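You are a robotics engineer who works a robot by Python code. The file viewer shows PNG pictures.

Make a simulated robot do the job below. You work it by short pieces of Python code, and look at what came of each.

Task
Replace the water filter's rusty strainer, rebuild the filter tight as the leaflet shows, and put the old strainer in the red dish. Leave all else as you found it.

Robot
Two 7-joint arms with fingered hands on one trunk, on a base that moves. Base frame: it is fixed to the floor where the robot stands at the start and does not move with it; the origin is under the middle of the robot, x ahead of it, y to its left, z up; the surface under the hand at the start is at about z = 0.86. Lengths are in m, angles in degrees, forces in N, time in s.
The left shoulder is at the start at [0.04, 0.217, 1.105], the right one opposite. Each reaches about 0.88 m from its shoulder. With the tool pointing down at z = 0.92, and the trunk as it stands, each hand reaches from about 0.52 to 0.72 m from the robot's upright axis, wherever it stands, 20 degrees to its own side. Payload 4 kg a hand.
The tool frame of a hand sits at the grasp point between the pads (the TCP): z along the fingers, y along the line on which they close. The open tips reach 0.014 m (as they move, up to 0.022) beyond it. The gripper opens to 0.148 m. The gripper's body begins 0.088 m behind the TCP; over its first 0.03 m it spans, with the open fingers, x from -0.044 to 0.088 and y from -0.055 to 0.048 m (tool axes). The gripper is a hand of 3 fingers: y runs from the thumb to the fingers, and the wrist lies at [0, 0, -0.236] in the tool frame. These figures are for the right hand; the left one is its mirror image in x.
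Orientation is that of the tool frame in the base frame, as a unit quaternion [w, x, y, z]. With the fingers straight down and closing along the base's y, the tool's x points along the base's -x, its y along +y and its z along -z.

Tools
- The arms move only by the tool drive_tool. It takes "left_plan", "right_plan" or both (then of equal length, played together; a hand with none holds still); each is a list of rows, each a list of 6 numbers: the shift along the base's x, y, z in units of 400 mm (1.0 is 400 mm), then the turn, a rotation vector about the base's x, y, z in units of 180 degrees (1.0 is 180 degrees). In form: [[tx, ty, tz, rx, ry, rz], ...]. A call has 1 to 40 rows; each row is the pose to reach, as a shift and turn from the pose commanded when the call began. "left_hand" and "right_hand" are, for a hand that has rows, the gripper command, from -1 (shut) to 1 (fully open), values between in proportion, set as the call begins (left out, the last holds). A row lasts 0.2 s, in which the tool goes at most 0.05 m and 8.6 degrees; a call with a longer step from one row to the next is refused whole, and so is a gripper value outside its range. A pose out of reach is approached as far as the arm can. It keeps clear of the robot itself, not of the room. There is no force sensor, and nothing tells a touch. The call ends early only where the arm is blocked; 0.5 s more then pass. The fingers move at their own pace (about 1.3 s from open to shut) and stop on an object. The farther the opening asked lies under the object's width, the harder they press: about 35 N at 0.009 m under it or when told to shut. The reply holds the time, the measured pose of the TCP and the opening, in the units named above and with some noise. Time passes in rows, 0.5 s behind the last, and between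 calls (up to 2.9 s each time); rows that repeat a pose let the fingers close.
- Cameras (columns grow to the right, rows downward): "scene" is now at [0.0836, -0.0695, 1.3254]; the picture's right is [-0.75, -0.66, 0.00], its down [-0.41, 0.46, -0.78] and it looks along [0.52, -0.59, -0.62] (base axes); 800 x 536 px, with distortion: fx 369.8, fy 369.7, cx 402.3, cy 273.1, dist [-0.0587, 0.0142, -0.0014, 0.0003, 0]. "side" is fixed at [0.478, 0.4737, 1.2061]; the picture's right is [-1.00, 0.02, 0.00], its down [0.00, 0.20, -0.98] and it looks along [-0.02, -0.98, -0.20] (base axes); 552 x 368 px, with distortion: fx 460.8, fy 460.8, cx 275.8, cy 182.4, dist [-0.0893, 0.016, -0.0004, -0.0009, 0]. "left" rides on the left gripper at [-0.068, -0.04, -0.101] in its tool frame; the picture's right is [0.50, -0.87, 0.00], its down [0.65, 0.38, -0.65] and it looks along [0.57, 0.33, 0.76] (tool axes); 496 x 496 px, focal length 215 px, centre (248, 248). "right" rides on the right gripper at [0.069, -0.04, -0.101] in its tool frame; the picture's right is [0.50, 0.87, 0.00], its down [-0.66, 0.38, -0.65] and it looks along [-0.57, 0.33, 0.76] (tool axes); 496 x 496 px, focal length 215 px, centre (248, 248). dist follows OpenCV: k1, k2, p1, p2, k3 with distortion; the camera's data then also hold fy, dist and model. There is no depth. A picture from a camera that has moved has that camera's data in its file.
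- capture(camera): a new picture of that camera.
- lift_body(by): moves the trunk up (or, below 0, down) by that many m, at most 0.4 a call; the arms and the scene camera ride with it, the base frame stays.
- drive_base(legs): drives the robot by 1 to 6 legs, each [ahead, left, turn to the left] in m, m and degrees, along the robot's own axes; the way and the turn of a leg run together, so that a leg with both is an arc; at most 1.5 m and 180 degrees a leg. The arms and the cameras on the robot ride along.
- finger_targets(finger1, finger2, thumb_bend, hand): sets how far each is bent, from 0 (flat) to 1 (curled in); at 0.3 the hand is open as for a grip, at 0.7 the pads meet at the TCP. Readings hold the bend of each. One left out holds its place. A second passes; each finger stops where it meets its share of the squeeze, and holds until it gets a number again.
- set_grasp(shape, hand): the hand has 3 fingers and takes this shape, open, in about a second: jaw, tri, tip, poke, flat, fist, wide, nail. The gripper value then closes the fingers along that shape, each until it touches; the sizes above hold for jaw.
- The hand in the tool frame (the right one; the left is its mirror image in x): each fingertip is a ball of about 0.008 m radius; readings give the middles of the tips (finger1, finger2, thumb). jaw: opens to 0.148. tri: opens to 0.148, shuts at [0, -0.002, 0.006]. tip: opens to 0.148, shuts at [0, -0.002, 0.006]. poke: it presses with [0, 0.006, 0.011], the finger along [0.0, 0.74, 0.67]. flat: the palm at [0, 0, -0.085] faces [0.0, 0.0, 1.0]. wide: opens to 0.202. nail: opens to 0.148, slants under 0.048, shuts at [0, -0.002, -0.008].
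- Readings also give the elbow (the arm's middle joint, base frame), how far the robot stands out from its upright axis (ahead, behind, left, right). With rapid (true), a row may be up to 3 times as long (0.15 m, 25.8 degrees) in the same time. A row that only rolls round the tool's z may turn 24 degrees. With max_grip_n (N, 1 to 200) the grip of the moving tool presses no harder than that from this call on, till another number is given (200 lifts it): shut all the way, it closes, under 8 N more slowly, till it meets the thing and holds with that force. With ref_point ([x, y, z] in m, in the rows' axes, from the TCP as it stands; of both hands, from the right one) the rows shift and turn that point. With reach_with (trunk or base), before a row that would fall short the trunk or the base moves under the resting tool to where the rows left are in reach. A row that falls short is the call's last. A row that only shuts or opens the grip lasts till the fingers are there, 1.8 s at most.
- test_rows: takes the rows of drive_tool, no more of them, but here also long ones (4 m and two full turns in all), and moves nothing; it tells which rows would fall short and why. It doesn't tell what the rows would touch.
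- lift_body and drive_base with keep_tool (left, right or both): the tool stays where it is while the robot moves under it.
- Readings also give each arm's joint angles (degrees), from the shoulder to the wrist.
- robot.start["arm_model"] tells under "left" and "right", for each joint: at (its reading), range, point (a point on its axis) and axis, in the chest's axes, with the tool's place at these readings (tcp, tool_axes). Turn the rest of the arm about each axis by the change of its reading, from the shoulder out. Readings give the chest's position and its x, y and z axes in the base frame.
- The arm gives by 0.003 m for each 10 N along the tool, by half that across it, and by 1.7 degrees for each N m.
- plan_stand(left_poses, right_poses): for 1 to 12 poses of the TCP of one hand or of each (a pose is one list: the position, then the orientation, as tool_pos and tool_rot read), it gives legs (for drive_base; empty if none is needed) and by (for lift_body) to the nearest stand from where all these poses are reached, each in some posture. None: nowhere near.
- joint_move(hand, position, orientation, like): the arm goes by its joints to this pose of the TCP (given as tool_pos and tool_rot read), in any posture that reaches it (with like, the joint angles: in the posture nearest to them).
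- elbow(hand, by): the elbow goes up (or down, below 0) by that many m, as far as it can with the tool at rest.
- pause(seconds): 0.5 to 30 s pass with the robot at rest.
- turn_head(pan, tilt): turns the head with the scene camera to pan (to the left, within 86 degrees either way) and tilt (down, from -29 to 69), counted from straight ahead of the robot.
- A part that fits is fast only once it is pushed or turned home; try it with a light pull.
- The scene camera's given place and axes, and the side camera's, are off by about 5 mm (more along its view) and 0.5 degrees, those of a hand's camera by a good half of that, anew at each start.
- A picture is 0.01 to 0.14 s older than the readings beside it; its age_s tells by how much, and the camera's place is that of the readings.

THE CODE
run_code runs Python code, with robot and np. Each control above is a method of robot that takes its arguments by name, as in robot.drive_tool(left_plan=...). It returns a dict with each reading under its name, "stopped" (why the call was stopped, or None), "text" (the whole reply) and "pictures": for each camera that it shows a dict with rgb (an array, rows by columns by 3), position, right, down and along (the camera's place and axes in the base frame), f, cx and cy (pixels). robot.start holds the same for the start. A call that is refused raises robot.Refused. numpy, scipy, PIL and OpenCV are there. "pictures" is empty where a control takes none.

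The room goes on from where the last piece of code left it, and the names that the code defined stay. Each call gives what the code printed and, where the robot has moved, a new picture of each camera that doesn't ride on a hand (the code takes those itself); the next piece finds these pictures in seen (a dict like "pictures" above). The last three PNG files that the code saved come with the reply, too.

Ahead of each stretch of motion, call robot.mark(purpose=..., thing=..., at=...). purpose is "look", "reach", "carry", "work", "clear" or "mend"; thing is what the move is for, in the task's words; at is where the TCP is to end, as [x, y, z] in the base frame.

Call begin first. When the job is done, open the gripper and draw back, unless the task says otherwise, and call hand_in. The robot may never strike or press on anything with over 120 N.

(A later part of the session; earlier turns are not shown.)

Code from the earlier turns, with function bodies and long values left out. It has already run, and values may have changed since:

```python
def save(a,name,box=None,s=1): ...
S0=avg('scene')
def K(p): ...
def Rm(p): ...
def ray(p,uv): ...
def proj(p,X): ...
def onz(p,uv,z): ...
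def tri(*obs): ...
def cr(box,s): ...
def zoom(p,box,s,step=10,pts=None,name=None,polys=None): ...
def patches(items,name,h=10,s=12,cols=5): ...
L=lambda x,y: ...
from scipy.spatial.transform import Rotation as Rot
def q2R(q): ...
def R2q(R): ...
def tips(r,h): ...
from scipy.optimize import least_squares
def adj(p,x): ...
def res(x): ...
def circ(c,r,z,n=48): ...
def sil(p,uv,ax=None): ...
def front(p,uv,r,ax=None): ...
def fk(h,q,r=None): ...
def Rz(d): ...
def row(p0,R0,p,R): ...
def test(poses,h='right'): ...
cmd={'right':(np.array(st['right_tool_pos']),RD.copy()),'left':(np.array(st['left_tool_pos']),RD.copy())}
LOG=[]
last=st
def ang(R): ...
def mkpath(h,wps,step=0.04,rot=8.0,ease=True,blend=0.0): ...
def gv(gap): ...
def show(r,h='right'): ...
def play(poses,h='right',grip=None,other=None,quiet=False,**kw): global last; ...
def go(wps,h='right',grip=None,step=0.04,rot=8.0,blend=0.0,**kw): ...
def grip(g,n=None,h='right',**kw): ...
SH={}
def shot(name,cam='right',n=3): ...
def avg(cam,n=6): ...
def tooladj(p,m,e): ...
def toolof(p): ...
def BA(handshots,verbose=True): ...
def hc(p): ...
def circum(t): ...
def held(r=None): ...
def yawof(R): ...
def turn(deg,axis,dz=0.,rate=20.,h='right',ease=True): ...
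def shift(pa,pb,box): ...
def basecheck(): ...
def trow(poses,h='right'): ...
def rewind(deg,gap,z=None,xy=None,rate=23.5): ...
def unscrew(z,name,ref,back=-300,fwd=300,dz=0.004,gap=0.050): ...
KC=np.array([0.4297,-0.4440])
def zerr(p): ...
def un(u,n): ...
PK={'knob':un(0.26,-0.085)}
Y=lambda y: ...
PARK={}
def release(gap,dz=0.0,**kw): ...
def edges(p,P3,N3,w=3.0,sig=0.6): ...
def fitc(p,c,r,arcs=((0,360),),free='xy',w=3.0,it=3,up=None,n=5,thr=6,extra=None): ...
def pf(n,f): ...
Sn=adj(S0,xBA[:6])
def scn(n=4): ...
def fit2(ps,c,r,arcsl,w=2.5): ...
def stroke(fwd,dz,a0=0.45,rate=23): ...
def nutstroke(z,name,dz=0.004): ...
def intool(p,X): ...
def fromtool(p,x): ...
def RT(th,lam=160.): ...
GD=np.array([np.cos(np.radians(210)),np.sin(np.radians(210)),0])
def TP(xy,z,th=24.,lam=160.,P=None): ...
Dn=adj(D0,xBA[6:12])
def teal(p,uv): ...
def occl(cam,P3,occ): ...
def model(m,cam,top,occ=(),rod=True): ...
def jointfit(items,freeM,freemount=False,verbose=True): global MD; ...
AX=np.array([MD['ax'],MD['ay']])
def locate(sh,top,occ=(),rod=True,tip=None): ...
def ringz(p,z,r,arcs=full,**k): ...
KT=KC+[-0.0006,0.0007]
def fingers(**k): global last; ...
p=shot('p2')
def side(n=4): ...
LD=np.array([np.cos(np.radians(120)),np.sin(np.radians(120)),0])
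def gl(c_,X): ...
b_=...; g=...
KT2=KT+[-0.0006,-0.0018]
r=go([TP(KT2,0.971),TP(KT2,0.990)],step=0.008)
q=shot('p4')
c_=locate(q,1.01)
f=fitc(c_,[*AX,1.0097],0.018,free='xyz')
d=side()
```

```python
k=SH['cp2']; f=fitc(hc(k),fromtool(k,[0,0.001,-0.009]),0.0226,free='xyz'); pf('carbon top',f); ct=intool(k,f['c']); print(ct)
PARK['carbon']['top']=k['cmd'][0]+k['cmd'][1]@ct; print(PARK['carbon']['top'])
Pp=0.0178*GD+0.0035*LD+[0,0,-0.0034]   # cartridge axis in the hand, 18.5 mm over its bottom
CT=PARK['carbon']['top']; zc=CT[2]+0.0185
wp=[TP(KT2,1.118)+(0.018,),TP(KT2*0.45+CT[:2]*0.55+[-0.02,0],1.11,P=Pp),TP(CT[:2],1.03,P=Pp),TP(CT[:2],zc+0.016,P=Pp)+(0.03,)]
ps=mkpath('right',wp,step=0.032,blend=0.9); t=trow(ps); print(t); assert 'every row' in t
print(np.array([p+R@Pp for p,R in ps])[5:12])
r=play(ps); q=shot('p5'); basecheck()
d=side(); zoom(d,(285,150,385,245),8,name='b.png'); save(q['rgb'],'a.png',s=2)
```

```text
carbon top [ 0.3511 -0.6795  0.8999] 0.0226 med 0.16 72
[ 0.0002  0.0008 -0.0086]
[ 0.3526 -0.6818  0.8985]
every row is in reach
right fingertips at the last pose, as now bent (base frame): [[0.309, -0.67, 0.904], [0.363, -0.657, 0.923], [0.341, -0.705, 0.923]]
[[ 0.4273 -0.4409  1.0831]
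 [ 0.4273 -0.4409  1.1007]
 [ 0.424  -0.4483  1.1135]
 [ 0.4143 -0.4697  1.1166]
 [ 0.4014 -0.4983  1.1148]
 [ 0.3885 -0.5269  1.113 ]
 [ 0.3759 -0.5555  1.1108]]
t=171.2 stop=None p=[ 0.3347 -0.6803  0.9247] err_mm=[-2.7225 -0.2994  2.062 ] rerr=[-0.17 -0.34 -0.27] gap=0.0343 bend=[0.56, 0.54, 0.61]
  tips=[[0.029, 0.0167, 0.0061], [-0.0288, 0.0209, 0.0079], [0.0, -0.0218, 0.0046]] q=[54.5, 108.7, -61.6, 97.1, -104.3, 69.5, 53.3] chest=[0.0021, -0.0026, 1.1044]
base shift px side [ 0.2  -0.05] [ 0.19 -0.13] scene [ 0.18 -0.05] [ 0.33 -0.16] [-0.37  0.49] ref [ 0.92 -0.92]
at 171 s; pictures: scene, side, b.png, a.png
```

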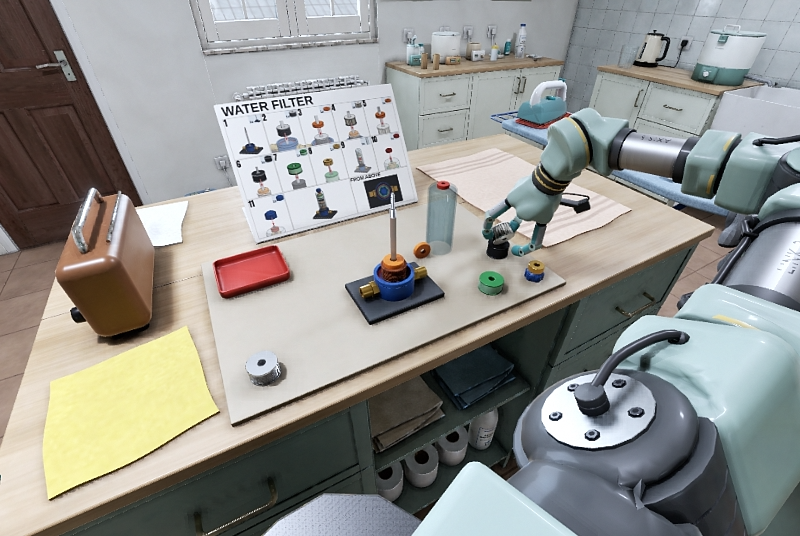

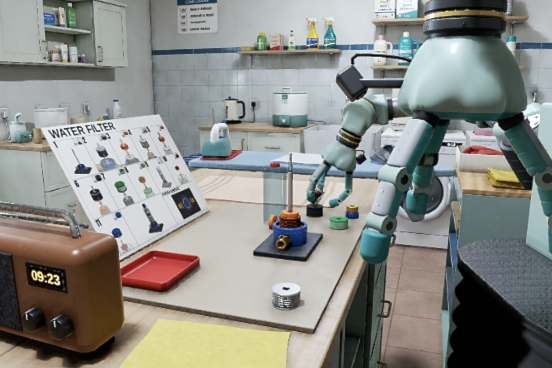

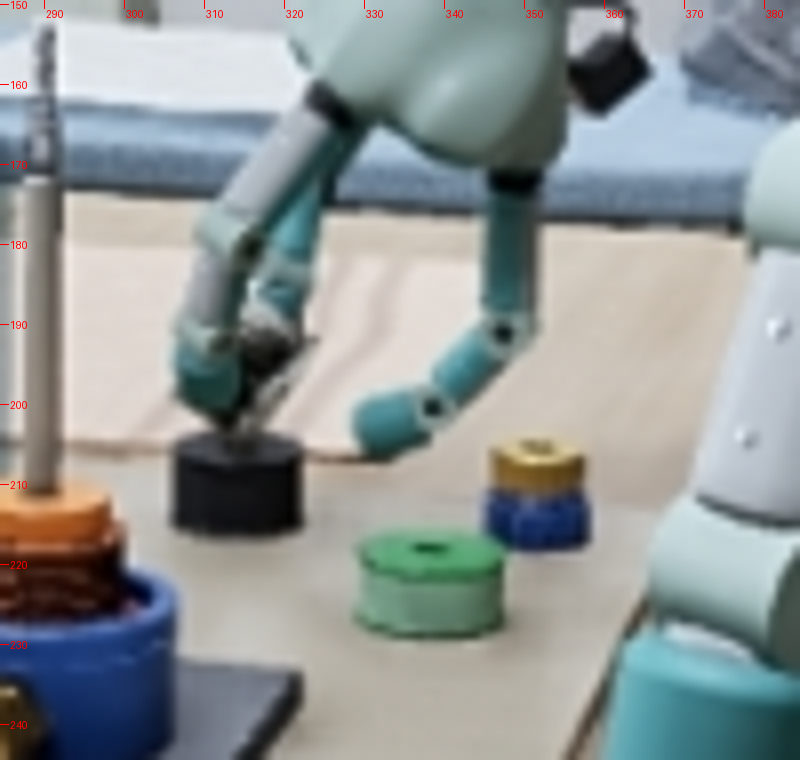

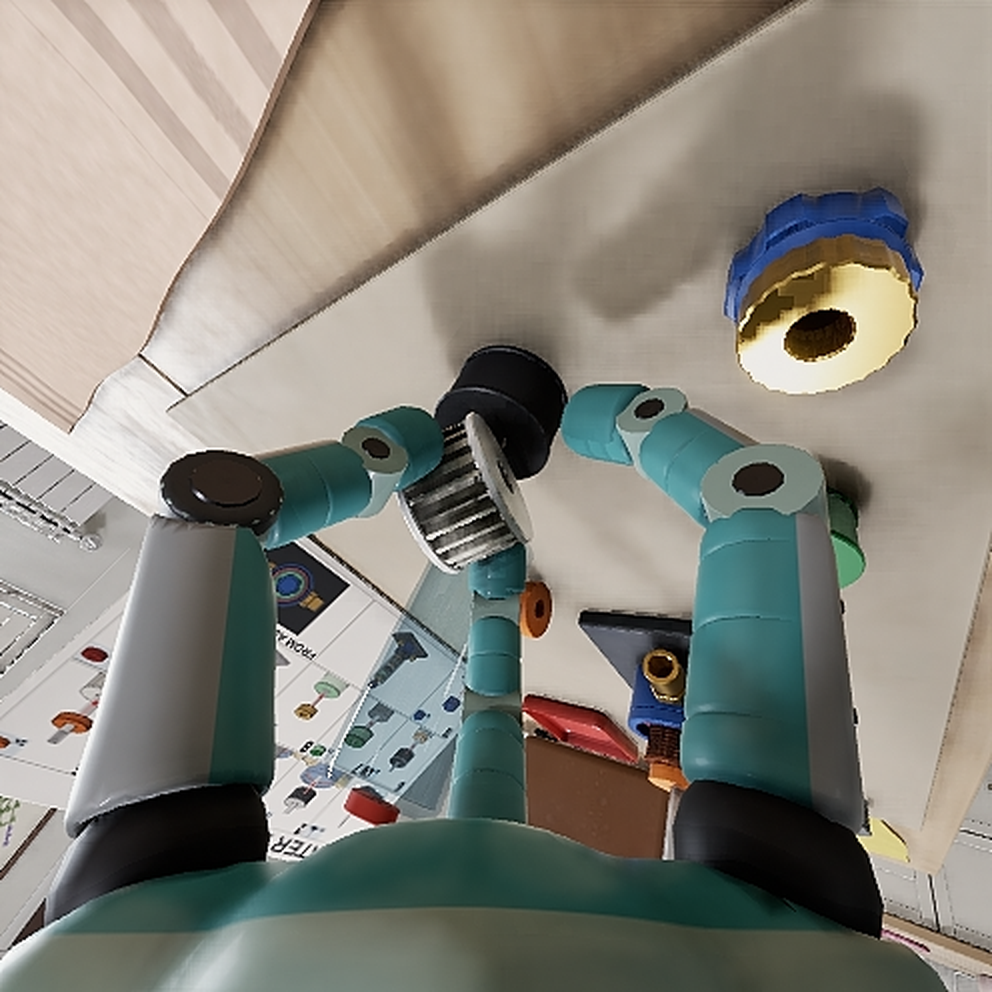

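```python
def scn(n=4):
    s=avg('scene',n); q=dict(Sn); q['rgb']=s['rgb']
    d=np.median([shift(S0,s,b_) for b_ in[(222,412,244,432),(246,232,268,250),(205,252,225,270),(275,265,300,290),(215,100,300,118)]],0); q['cx']+=d[0]; q['cy']+=d[1]; return q
s=scn(); q=shot('p6'); d=side()
zoom(s,(400,195,550,290),8,name='a.png'); zoom(hc(q),(185,160,300,335),6,name='b.png'); zoom(d,(255,180,335,240),12,name='c.png')
```

```text
at 171 s; pictures: a.png, b.png, c.png
```

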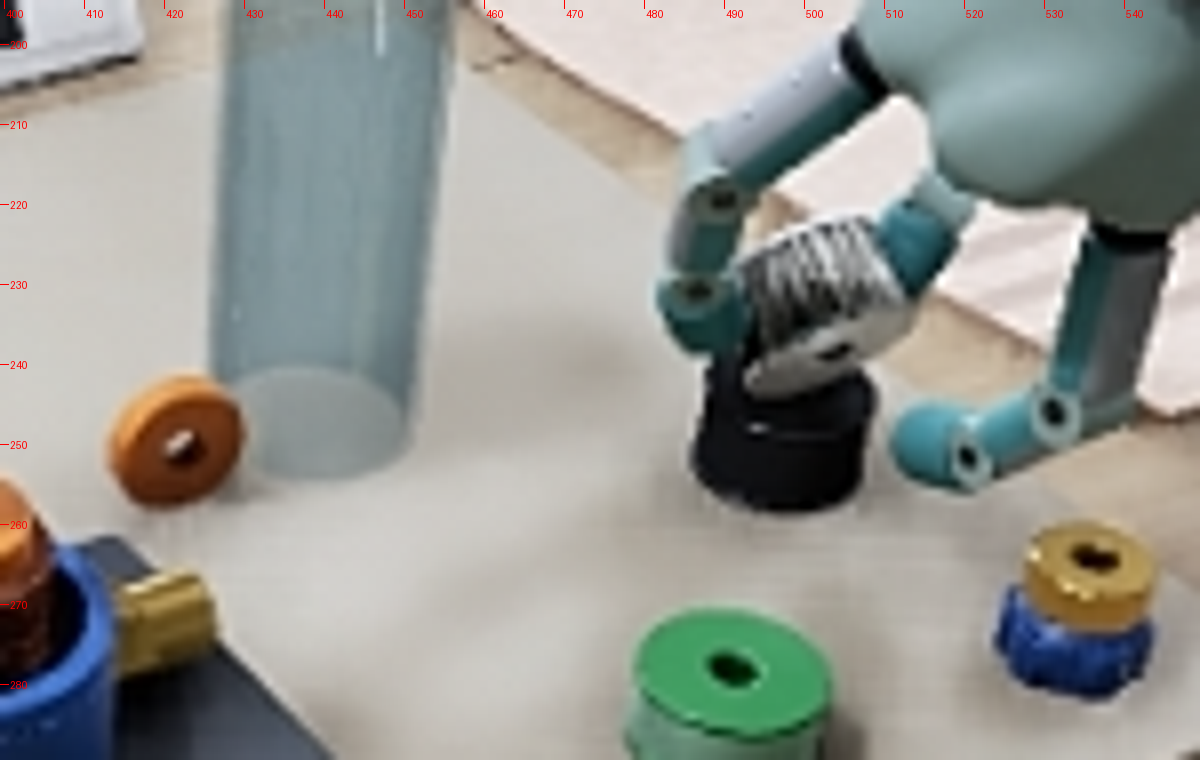

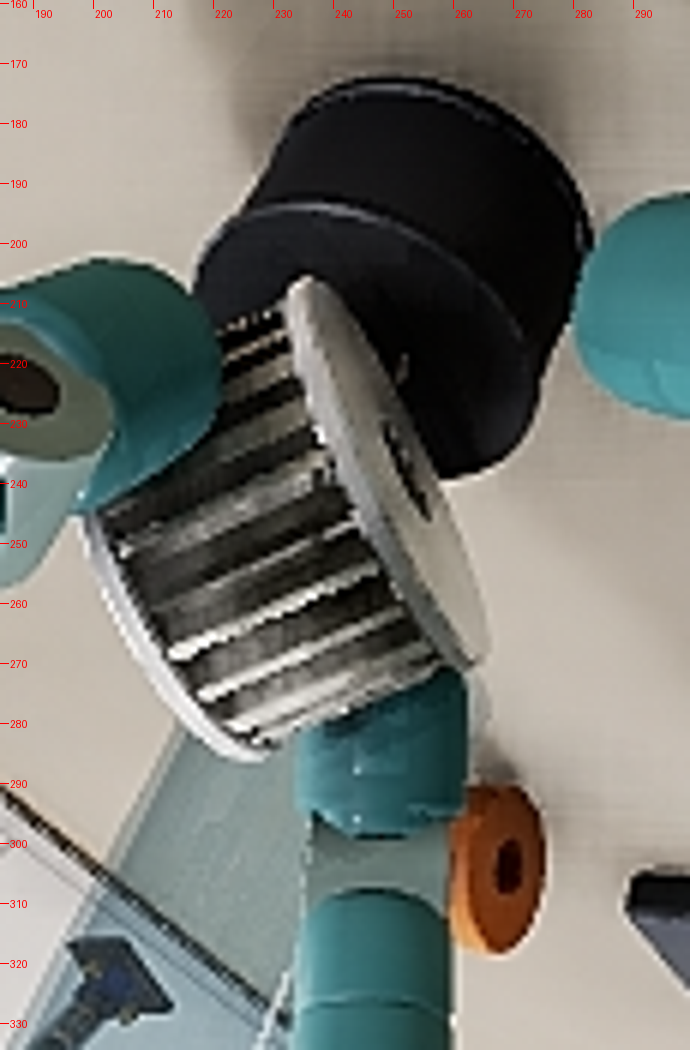

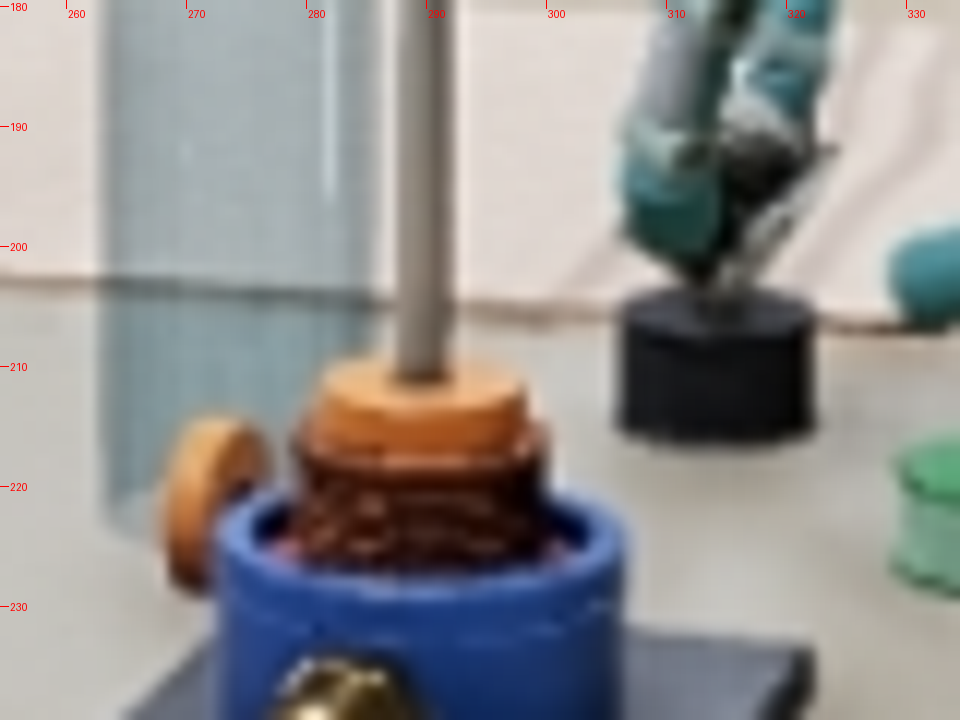

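```python
def fitcyl(p,c,axis,rings,w=2.5):
    "rings: (offset along axis, radius, test on the direction (d . towards camera))"
    x=np.r_[c,0,0]; a0=np.array(axis)/np.linalg.norm(axis); b1=np.cross(a0,p['position']-c); b1/=np.linalg.norm(b1); b2=np.cross(b1,a0)
    def geo(x,off,r,th):
        a_=a0+x[3]*b1+x[4]*b2; a_/=np.linalg.norm(a_); e1=b2-a_*(a_@b2); e1/=np.linalg.norm(e1); e2=np.cross(a_,e1)
        return x[:3]+a_*off+r*(np.outer(np.cos(th),e1)+np.outer(np.sin(th),e2)),-np.outer(np.sin(th),e1)+np.outer(np.cos(th),e2),a_
    for it in range(4):
        data=[]
        for off,r,arcs in rings:
            th=np.radians(np.concatenate([np.arange(a_,b_,5) for a_,b_ in arcs])); P,T,_=geo(x,off,r,th); ok=~teal(p,proj(p,P)); th=th[ok]
            E,nn,g=edges(p,P[ok],T[ok],w if it<2 else 1.5); k=g>8; data.append((off,r,th[k],E[k],nn[k]))
        so=least_squares(lambda y:np.concatenate([((proj(p,geo(y,o,r,th)[0])-E)*nn).sum(1) for o,r,th,E,nn in data]),x,loss='cauchy',f_scale=0.4,x_scale=[1e-3]*3+[.03]*2); x=so.x
    tt=np.linspace(0,2*np.pi,73)
    return dict(c=x[:3],a=geo(x,0,0,tt)[2],med=np.median(np.abs(so.fun)),polys=[(proj(p,geo(x,o,r,tt)[0]),(255,0,255)) for o,r,_ in rings])
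sh=SH['p6']; q=hc(sh); t,R=toolof(sh); HG=np.array([np.cos(np.radians(340)),np.sin(np.radians(340)),0]); HL=np.array([np.cos(np.radians(70)),np.sin(np.radians(70)),0])
piv=t+R@Pp
def ringpts(c,a_,r,n=72):
    e1=np.cross(a_,[0.3,0.2,0.9]); e1/=np.linalg.norm(e1); e2=np.cross(a_,e1); th=np.linspace(0,2*np.pi,n); return c+r*(np.outer(np.cos(th),e1)+np.outer(np.sin(th),e2))
bot=[(234.5,205.5),(241,211),(252,228),(261,248),(265.8,263),(264,270.5),(255,262),(246,245),(238,225)]; top=[(198,246),(203,259),(213,276),(221,284.5),(228,286)]
def res(y):
    a_=y[3:]/np.linalg.norm(y[3:]); r=[]
    for pts_,off in((bot,0),(top,0.028)):
        uv=proj(q,ringpts(y[:3]+a_*off,a_,0.0227,400)); r+=[np.linalg.norm(uv-u,axis=1).min() for u in pts_]
    return np.r_[r,(proj(q,y[:3])[0]-(252.2,238))*1.5,np.linalg.norm(y[3:])-1]
a0=HG*np.sin(1)+np.array([0,0,np.cos(1)]); so=least_squares(res,np.r_[piv-a0*0.016,a0],x_scale=[1e-3]*3+[.03]*3,diff_step=1e-3); cb=so.x[:3]; ab=so.x[3:]/np.linalg.norm(so.x[3:]); print(so.fun.round(1))
print('bottom centre',cb,'axis',ab,'tilt',np.degrees(np.arccos(ab[2])),'azim',np.degrees(np.arctan2(ab[1],ab[0])))
rp=ringpts(cb,ab,0.0227); low=rp[rp[:,2].argmin()]; print('low',low)
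f=fitc(q,[0.3511,-0.6795,0.8999],0.0226,arcs=((-110,130),),free='xyz',thr=3); pf('carbon',f)
f2=fitc(q,[0.3511,-0.6795,0.8995],0.0226,arcs=((-110,130),),free='xy',thr=3); pf('carbon',f2)
tp=t+np.array(last['right_fingertips'])@R.T; print(tp)
for n_,X in(('low',low),('bottom',cb),('thumb',tp[2]),('f2',tp[1]),('piv',piv)): print(n_,np.round(np.array([(X-f2['c'])@HG,(X-f2['c'])@HL,(X-f2['c'])[2]])*1000,1),'along axis',round((X-cb)@ab*1000,1))
zoom(q,(185,160,300,300),7,name='b.png',polys=[(proj(q,ringpts(cb+ab*o,ab,0.0227)),(255,0,255)) for o in(0,0.028)]+[(f2['poly'],(255,255,0))])
print('seal',tri((s,(422,250.2)),(q,(269.4,303.8))))
```

```text
[ 0.   0.6  0.6  2.9  4.1  2.3  3.7  1.7  0.9  1.6  0.9  0.6  1.7  3.7
 -2.1  2.  -0.4]
bottom centre [ 0.3274 -0.6761  0.9288] axis [ 0.5367 -0.374   0.7563] tilt 40.859674641661044 azim -34.87231017788515
low [ 0.342  -0.6852  0.9139]
carbon [ 0.3503 -0.6781  0.8991] 0.0226 med 0.17 48
carbon [ 0.35   -0.6782  0.8995] 0.0226 med 0.18 48
[[ 0.3087 -0.6689  0.908 ]
 [ 0.3616 -0.6536  0.9262]
 [ 0.3396 -0.7003  0.9277]]
low [-5.1 -9.3 14.4] along axis -0.0
bottom [-21.9  -5.8  29.3] along axis 0.0
thumb [ -2.2 -24.3  28.2] along axis 14.7
f2 [ 2.5 27.1 26.7] along axis 8.0
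piv [ 0.8 -1.9 38.3] along axis 20.6
seal (array([ 0.4572, -0.5603,  0.8928]), [0.0018, 0.0018])
at 171 s; pictures: b.png
```

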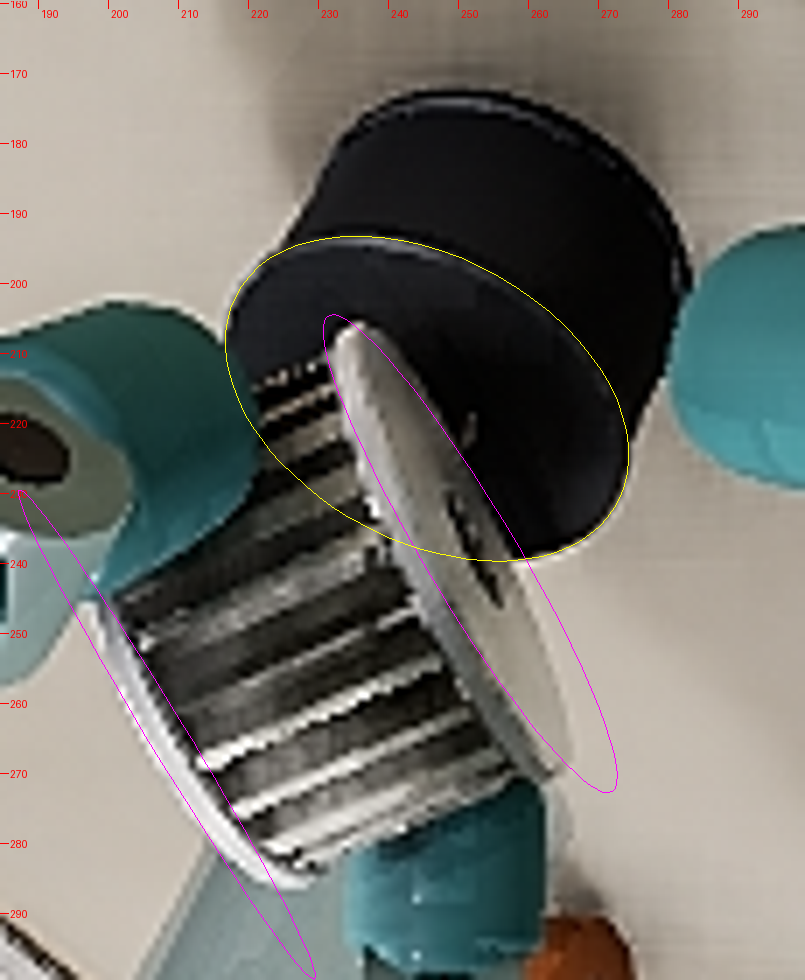

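```python
fs=fitc(s,f2['c'],0.0226,arcs=((-80,80),),free='xy',thr=3); pf('carbon in scene',fs)
cb,e=tri((s,(503.8,238.4)),(q,(252.2,238))); print(cb,e)
botS=[(492.8,242.2),(496,244.3),(503,243.2),(510,238.8),(513.8,233.5),(506,233.5),(498,237.5)]
bot=[(235,205.5),(241,211),(252,228),(261,248),(265.8,263),(264,270.3),(256,258),(247,241),(239,221)]
from scipy.optimize import minimize
def cost(y,det=False):
    a_=np.array([np.sin(y[3])*np.cos(y[4]),np.sin(y[3])*np.sin(y[4]),np.cos(y[3])]); c_=y[:3]*0.01; r=[]
    for p_,pts_,off,w in((q,bot,0,1),(q,top,0.028,1),(s,botS,0,1)):
        uv=proj(p_,ringpts(c_+a_*off,a_,0.0222,500)); r+=[w*np.linalg.norm(uv-u,axis=1).min() for u in pts_]
    r+=list(proj(q,c_)[0]-(252.2,238))+list(proj(s,c_)[0]-(503.8,238.4))
    return (np.round(r,1),c_,a_) if det else np.sum(np.square(r))
so=minimize(cost,np.r_[cb*100,1.0,np.radians(-20)],method='Nelder-Mead',options=dict(initial_simplex=np.r_[cb*100,1.0,np.radians(-20)]+np.vstack([np.zeros(5),np.eye(5)*0.15]),maxiter=600)); rr,cb,ab=cost(so.x,True); print(rr)
print('bottom centre',cb,'tilt',np.degrees(so.x[3:]))
rp=ringpts(cb,ab,0.0227); low=rp[rp[:,2].argmin()]
for n_,X in(('low',low),('bottom',cb),('mid',cb+ab*0.014),('thumb',tp[2]),('f2',tp[1]),('piv',piv)): print(n_,np.round(np.array([(X-f2['c'])@HG,(X-f2['c'])@HL,(X-f2['c'])[2]])*1000,1),'along axis',round((X-cb)@ab*1000,1))
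zoom(q,(185,160,300,300),7,name='b.png',polys=[(proj(q,ringpts(cb+ab*o,ab,0.0222)),(255,0,255)) for o in(0,0.028)]+[(f2['poly'],(255,255,0))])
```

```text
carbon in scene [ 0.3514 -0.6795  0.8995] 0.0226 med 0.35 32
[ 0.3378 -0.6719  0.9205] [0.0012, 0.0012]
[ 2.   0.3  0.5  0.4  0.3  1.2  0.1  0.1  0.2  0.5  0.7  0.7  0.2  0.4
  1.1  0.6  0.2  0.6  0.8  1.9  1.5 -0.4 -0.  -0.   1.2]
bottom centre [ 0.3379 -0.6716  0.9191] tilt [ 58.1103 -25.7877]
low [-1.6  1.5  0.3] along axis -0.0
bottom [-13.6   2.1  19.6] along axis 0.0
mid [-1.8  0.9 27. ] along axis 14.0
thumb [ -2.2 -24.3  28.2] along axis 16.4
f2 [ 2.5 27.1 26.7] along axis 15.3
piv [ 0.8 -1.9 38.3] along axis 22.4
at 171 s; pictures: b.png
```

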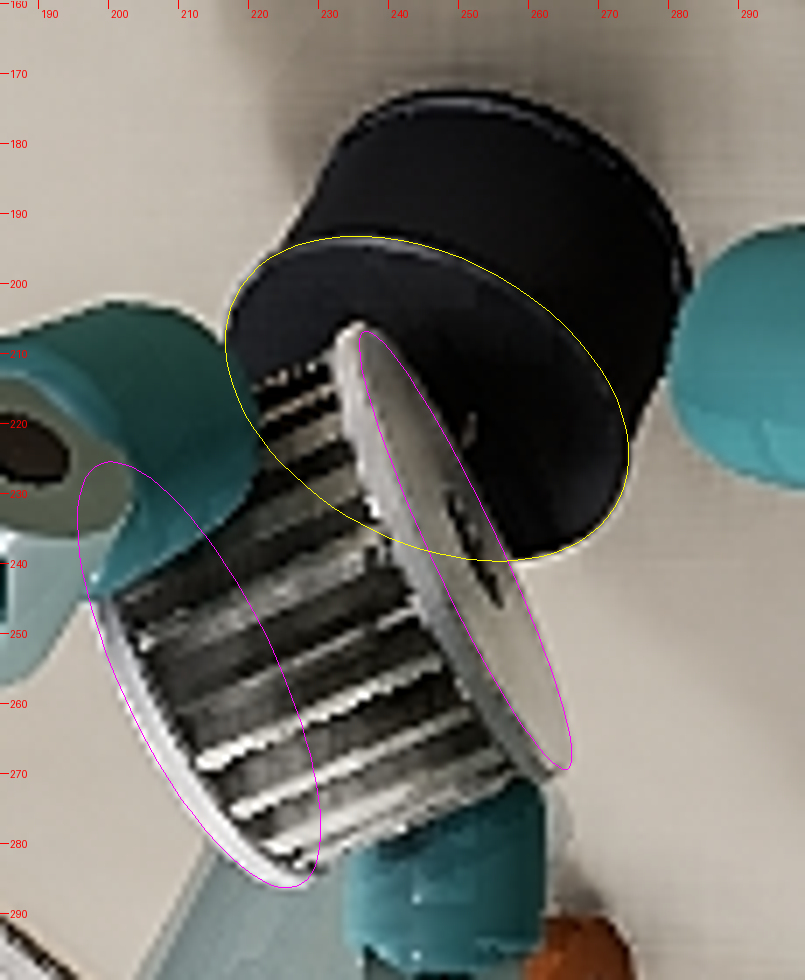

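```python
robot.mark(purpose='mend',thing='pleated cartridge, roll it upright on the carbon block',at=list(cmd['right'][0]+[0.0,0.0,-0.014]))
pc0,Rc0=cmd['right']; dcmd=t-pc0; print(dcmd)
lowT=R.T@(low-t)   # low rim point in the tool frame
CTc=f2['c']-dcmd     # carbon top centre, commanded terms
az=lambda d:np.array([np.cos(np.radians(d)),np.sin(np.radians(d)),0])
HG2=az(-25+35); R1=Rz(35)@Rc0
p1=CTc+HG2*0.019+[0,0,0.003]-R1@lowT
r=go([(pc0+[0,0,0.003],Rz(5)@Rc0),(p1,R1)],step=0.01,rot=8); sh=shot('p7'); s=scn(); d=side()
zoom(s,(465,200,550,290),9,name='a.png'); zoom(hc(sh),(185,160,300,310),6,name='b.png')
```

```text
[-0.0024  0.0015  0.0047]
t=173.0 stop=None p=[ 0.36   -0.6856  0.9273] err_mm=[-1.1985  0.6496  1.9177] rerr=[0.27 0.01 0.01] gap=0.0341 bend=[0.56, 0.54, 0.61]
  tips=[[0.029, 0.0167, 0.0061], [-0.0281, 0.0226, 0.0078], [0.0, -0.0218, 0.0046]] q=[54.2, 100.4, -56.4, 77.1, -92.7, 83.5, -3.1] chest=[0.003, -0.0024, 1.1044]
at 173 s; pictures: scene, side, a.png, b.png
```

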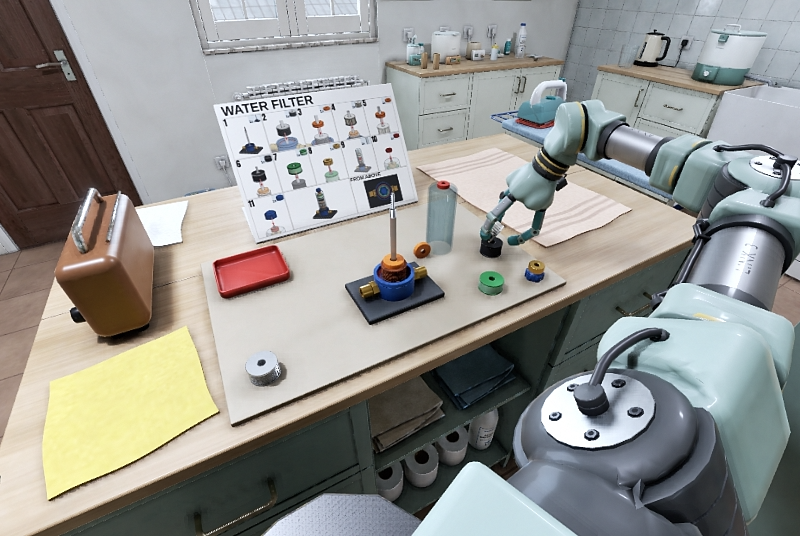

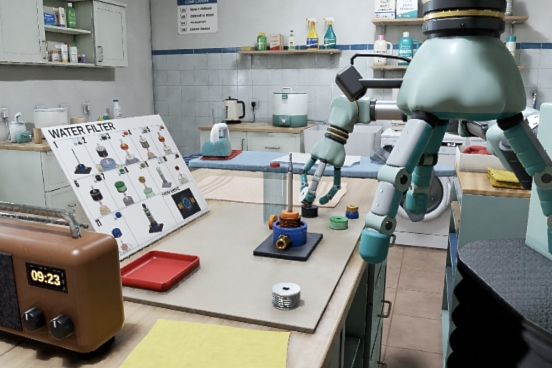

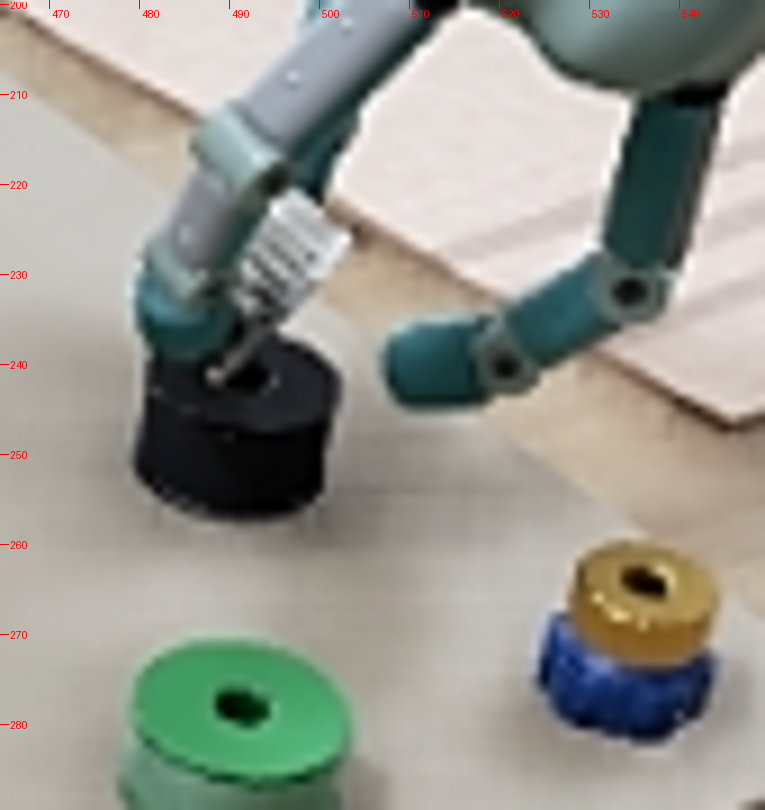

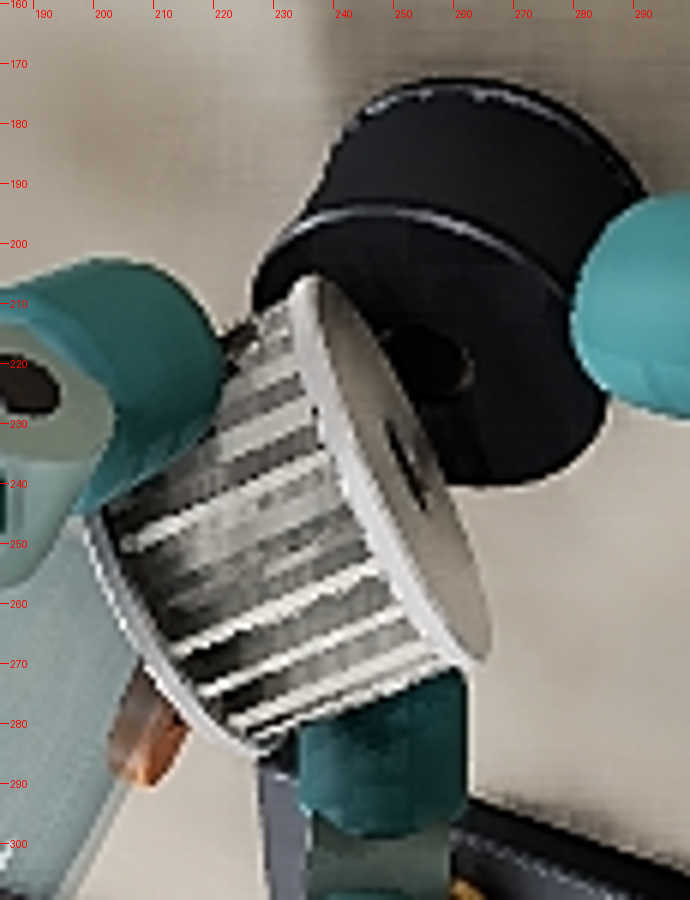

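```python
sh=SH['p7']; q=hc(sh); t,R=toolof(sh); print(t-cmd['right'][0])
cbT=toolof(SH['p6'])[1].T@(cb-toolof(SH['p6'])[0]); abT=toolof(SH['p6'])[1].T@ab
c0=onz(q,(256,220),0.8995); f2=fitc(q,c0,0.0226,arcs=((-100,150),),free='xy',thr=3); pf('carbon',f2); f3=fitc(q,c0,0.0226,arcs=((-100,150),),free='xyz',thr=3); pf('carbon',f3)
fs=fitc(s,f2['c'],0.0226,arcs=((-100,120),),free='xy',thr=3); pf('scene',fs)
low=t+R@lowT; HL2=np.cross([0,0,1],HG2)
rel=lambda X:np.round(np.array([(X-f2['c'])@HG2,(X-f2['c'])@HL2,(X-f2['c'])[2]])*1000,1)
print('low',rel(low),'bottom',rel(t+R@cbT))
pl=[ringpts(t+R@(cbT+abT*o),R@abT,0.0222) for o in(0,0.028)]
zoom(s,(470,210,520,265),14,name='a.png',polys=[(proj(s,x+(fs['c']-f2['c'])),(255,0,255)) for x in pl]+[(fs['poly'],(255,255,0))])
d=side(); zoom(d,(295,180,345,225),16,name='c.png',polys=[(proj(d,x),(255,0,255)) for x in pl]+[(proj(d,circ(f2['c'],0.0226,0.8995)),(255,255,0))],step=5)
```

```text
[-0.002   0.0019  0.0014]
carbon [ 0.3626 -0.6753  0.8995] 0.0226 med 0.33 50
carbon [ 0.3631 -0.6741  0.8981] 0.0226 med 0.21 50
scene [ 0.3657 -0.6771  0.8995] 0.0226 med 0.22 44
low [ 6.6 -0.2 -0.3] bottom [-5.3 -0.8 19. ]
at 173 s; pictures: a.png, c.png
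```

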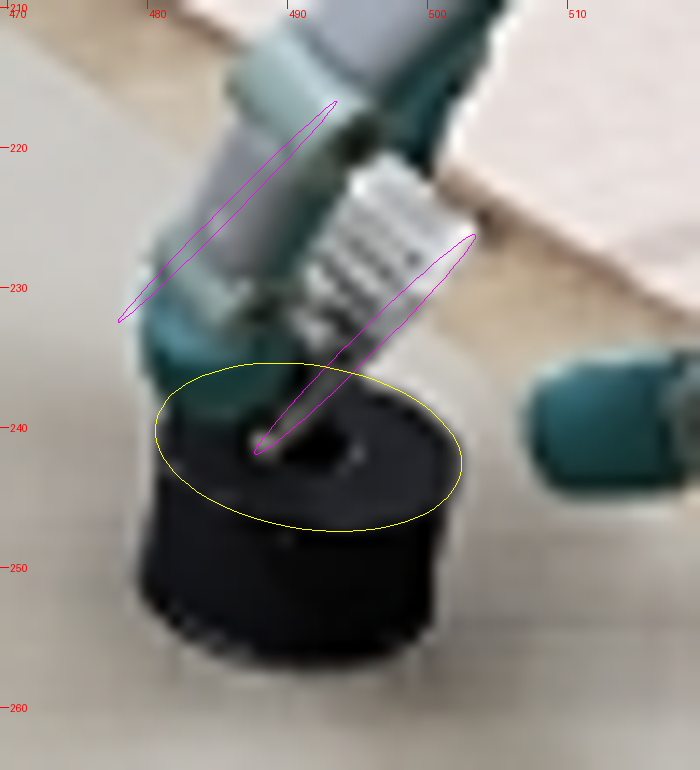

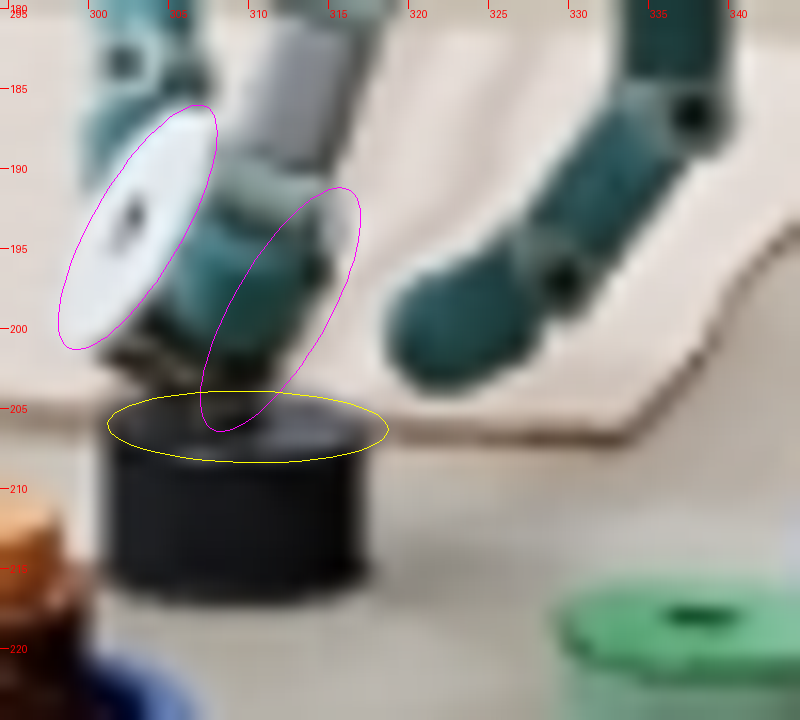

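```python
p0_,R1=cmd['right']; pA=p0_+HG2*0.0115
def arc(a0,a1,n,pre=0.001,r=0.035,base=None):
    return [(pA+HG2*(-r*(np.sin(np.radians(a_))-np.sin(np.radians(-4))))+[0,0,r*(np.cos(np.radians(a_))-np.cos(np.radians(-4)))-pre],R1) for a_ in np.linspace(a0,a1,n+1)[1:]]
ps=[(p0_+[0,0,0.003],R1),(p0_+[0,0,0.006],R1),(p0_+HG2*0.004+[0,0,0.006],R1),(pA+[0,0,0.005],R1),(pA+[0,0,0.002],R1),(pA+[0,0,-0.0005],R1),(pA+[0,0,-0.001],R1)]+arc(-4,26,5)
r=play(ps); sh=shot('p8'); s=scn(); d=side(); print(zerr(sh))
zoom(s,(470,210,530,270),12,name='a.png'); zoom(hc(sh),(185,160,300,310),6,name='b.png')
```

```text
t=175.8 stop=None p=[ 0.3531 -0.6873  0.9226] err_mm=[-1.9095  0.0409  1.6747] rerr=[ 0.25 -0.14 -0.22] gap=0.0341 bend=[0.56, 0.54, 0.61]
  tips=[[0.029, 0.0167, 0.0061], [-0.0297, 0.0204, 0.008], [0.0, -0.0218, 0.0046]] q=[53.6, 101.4, -57.6, 77.3, -90.6, 81.8, -3.6] chest=[0.003, -0.0024, 1.1044]
1.472745113628049
at 176 s; pictures: scene, side, a.png, b.png
```

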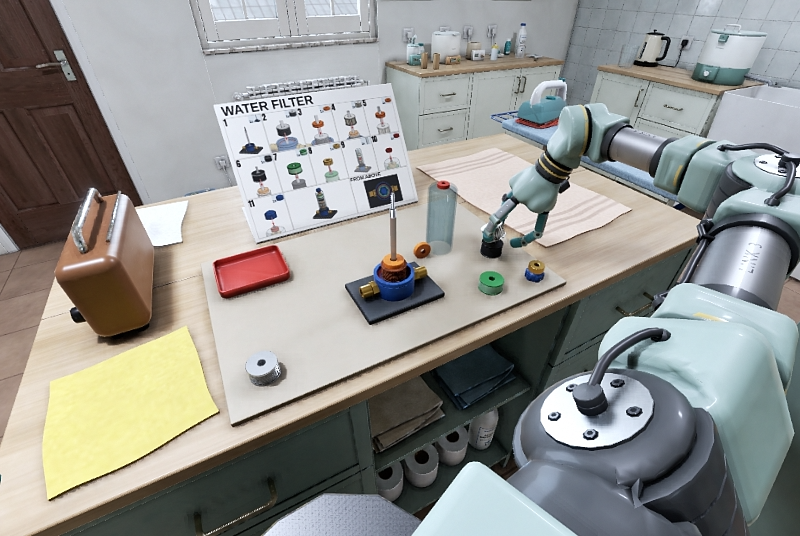

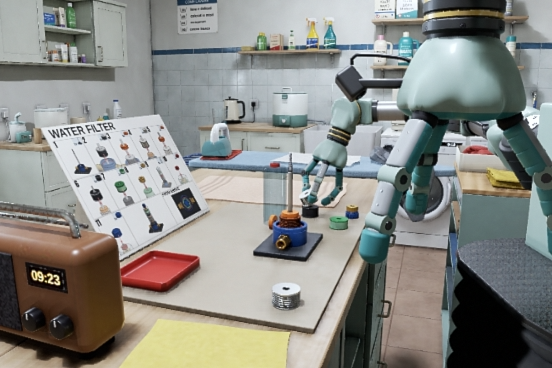

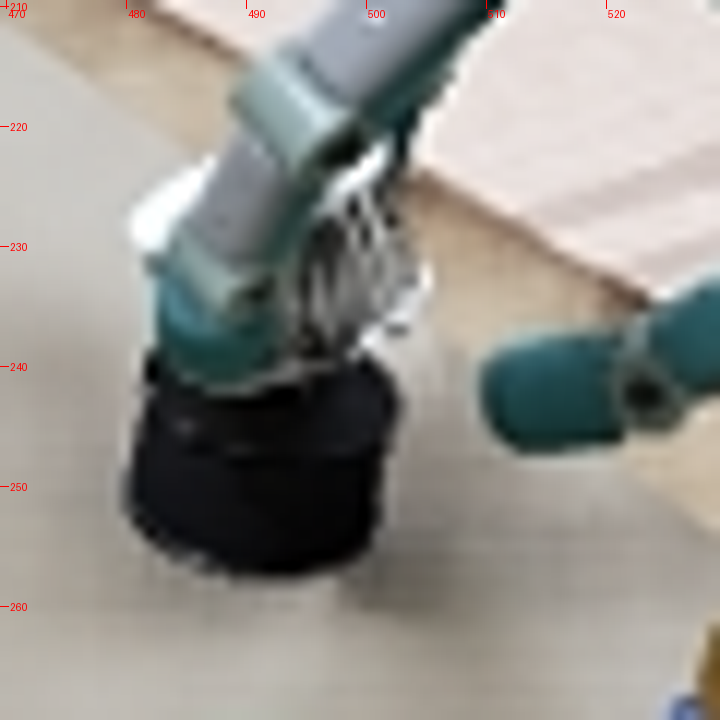

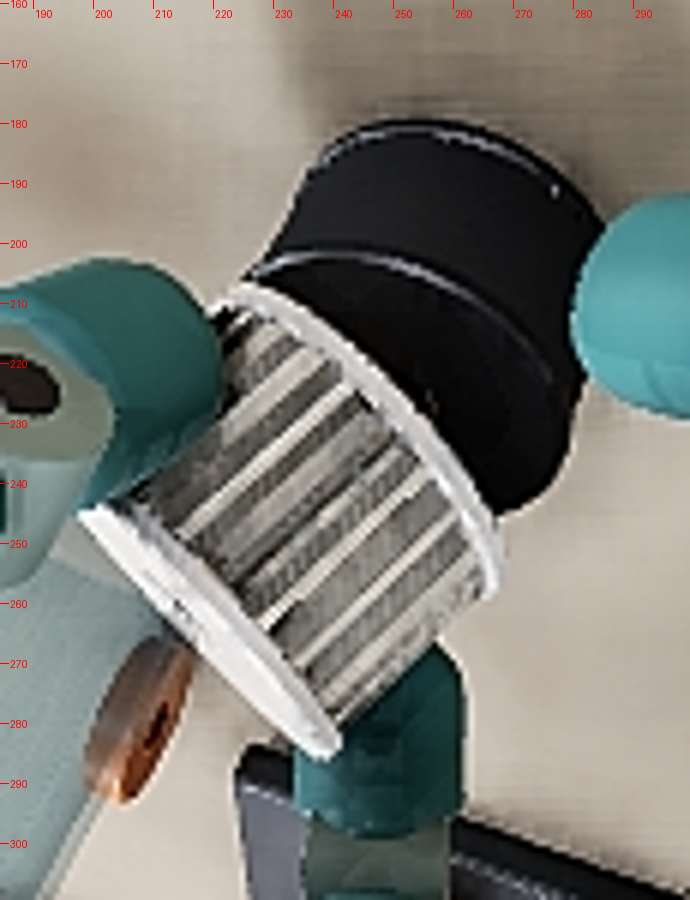

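```python
def fitpose(q,c0,tilt,azim,ptsets,R_=0.0224):
    def cost(y,det=False):
        a_=np.array([np.sin(y[3])*np.cos(y[4]),np.sin(y[3])*np.sin(y[4]),np.cos(y[3])]); c_=y[:3]*0.01; r=[]
        for pts_,off in ptsets:
            uv=proj(q,ringpts(c_+a_*off,a_,R_,500)); r+=[np.linalg.norm(uv-u,axis=1).min() for u in pts_]
        return (np.round(r,1),c_,a_) if det else np.sum(np.square(r))
    y0=np.r_[c0*100,np.radians(tilt),np.radians(azim)]
    so=minimize(cost,y0,method='Nelder-Mead',options=dict(initial_simplex=y0+np.vstack([np.zeros(5),np.eye(5)*0.15]),maxiter=700)); return cost(so.x,True)+(np.degrees(so.x[3:]),)
q=hc(sh); t,R=toolof(sh)
f2=fitc(q,f2['c'],0.0226,arcs=((-70,110),),free='xy',thr=3); pf('carbon',f2)
rr,cb2,ab2,an=fitpose(q,f2['c']+HG2*-0.002+[0,0,0.011],28,10,[([(221,208.5),(226,206.3),(236,210),(247,219),(257,231),(265,244),(268.3,255),(266,259.3)],0),([(197.5,244.8),(205,253.5),(215,264.5),(225,275.5),(234,284),(239.5,285.5)],0.028)]); print(rr,an)
rp=ringpts(cb2,ab2,0.0227); low=rp[rp[:,2].argmin()]; print('low',rel(low),'bottom',rel(cb2))
# fixed point of the turn in the tool frame
c1T,a1T=cbT,abT; c2T,a2T=R.T@(cb2-t),R.T@ab2; ax_=np.cross(a1T,a2T); an_=np.arcsin(np.linalg.norm(ax_)); Q=Rot.from_rotvec(ax_/np.linalg.norm(ax_)*an_).as_matrix(); pv=np.linalg.lstsq(np.eye(3)-Q,c2T-Q@c1T,rcond=1e-3)[0]
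print('turn',np.degrees(an_),'pivot g,l,z',pv@GD*1000,pv@LD*1000,pv[2]*1000,'rel',rel(t+R@pv))
zoom(q,(185,160,300,300),6,name='b.png',polys=[(proj(q,ringpts(cb2+ab2*o,ab2,0.0224)),(255,0,255)) for o in(0,0.028)]+[(f2['poly'],(255,255,0))])
```

```text
carbon [ 0.3601 -0.6742  0.8995] 0.0226 med 0.2 36
[1.7 0.  0.5 0.5 0.2 0.8 0.6 1.9 0.4 0.6 0.7 0.2 0.2 1.4] [28.4033  6.6501]
low [17.7 -4.3 -1.1] bottom [-2.2 -2.5  9.7]
turn 30.12332693214044 pivot g,l,z 12.162234144318926 -1.0541431549304712 2.6114381518090157 rel [ 3.1 -9.7 25.3]
at 176 s; pictures: b.png
```

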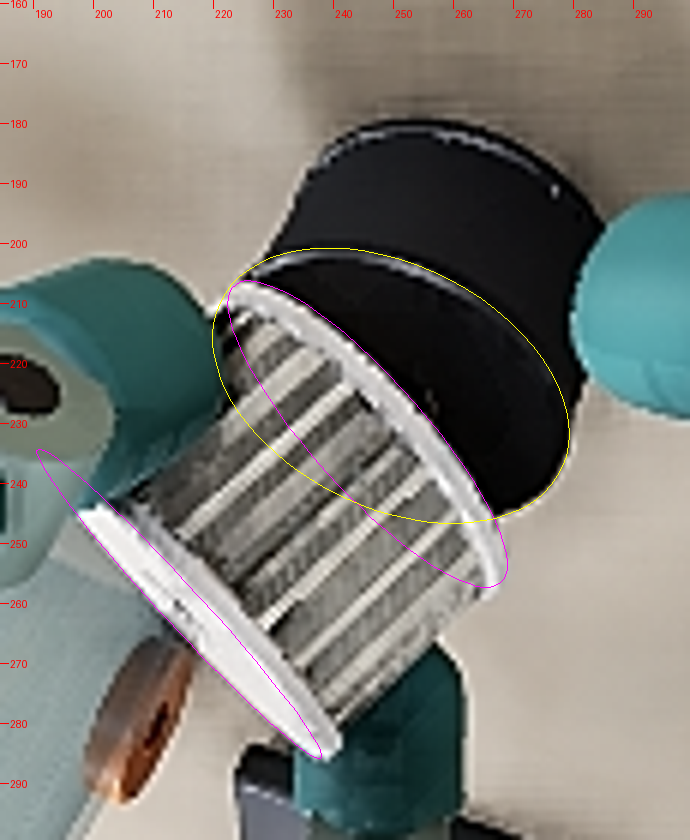

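```python
p0_,R1=cmd['right']; HG3=az(8)
ps=[(p0_-HG3*0.0302*(np.sin(np.radians(a_))-np.sin(np.radians(29)))+[0,0,0.0302*(np.cos(np.radians(a_))-np.cos(np.radians(29)))],R1) for a_ in np.linspace(29,57.5,6)[1:]]
r=play(ps); sh=shot('p9'); s=scn(); print(zerr(sh))
zoom(s,(470,210,530,270),12,name='a.png'); zoom(hc(sh),(185,160,300,310),6,name='b.png')
```

```text
t=177.2 stop=None p=[ 0.3439 -0.6902  0.9123] err_mm=[-0.3857 -1.352   1.5618] rerr=[ 0.25 -0.14 -0.22] gap=0.0341 bend=[0.56, 0.54, 0.61]
  tips=[[0.029, 0.0167, 0.0061], [-0.0297, 0.0204, 0.008], [0.0, -0.0218, 0.0046]] q=[54.0, 103.0, -61.4, 78.6, -87.3, 78.3, -3.9] chest=[0.003, -0.0025, 1.1044]
1.5389190813513975
at 177 s; pictures: scene, side, a.png, b.png
```

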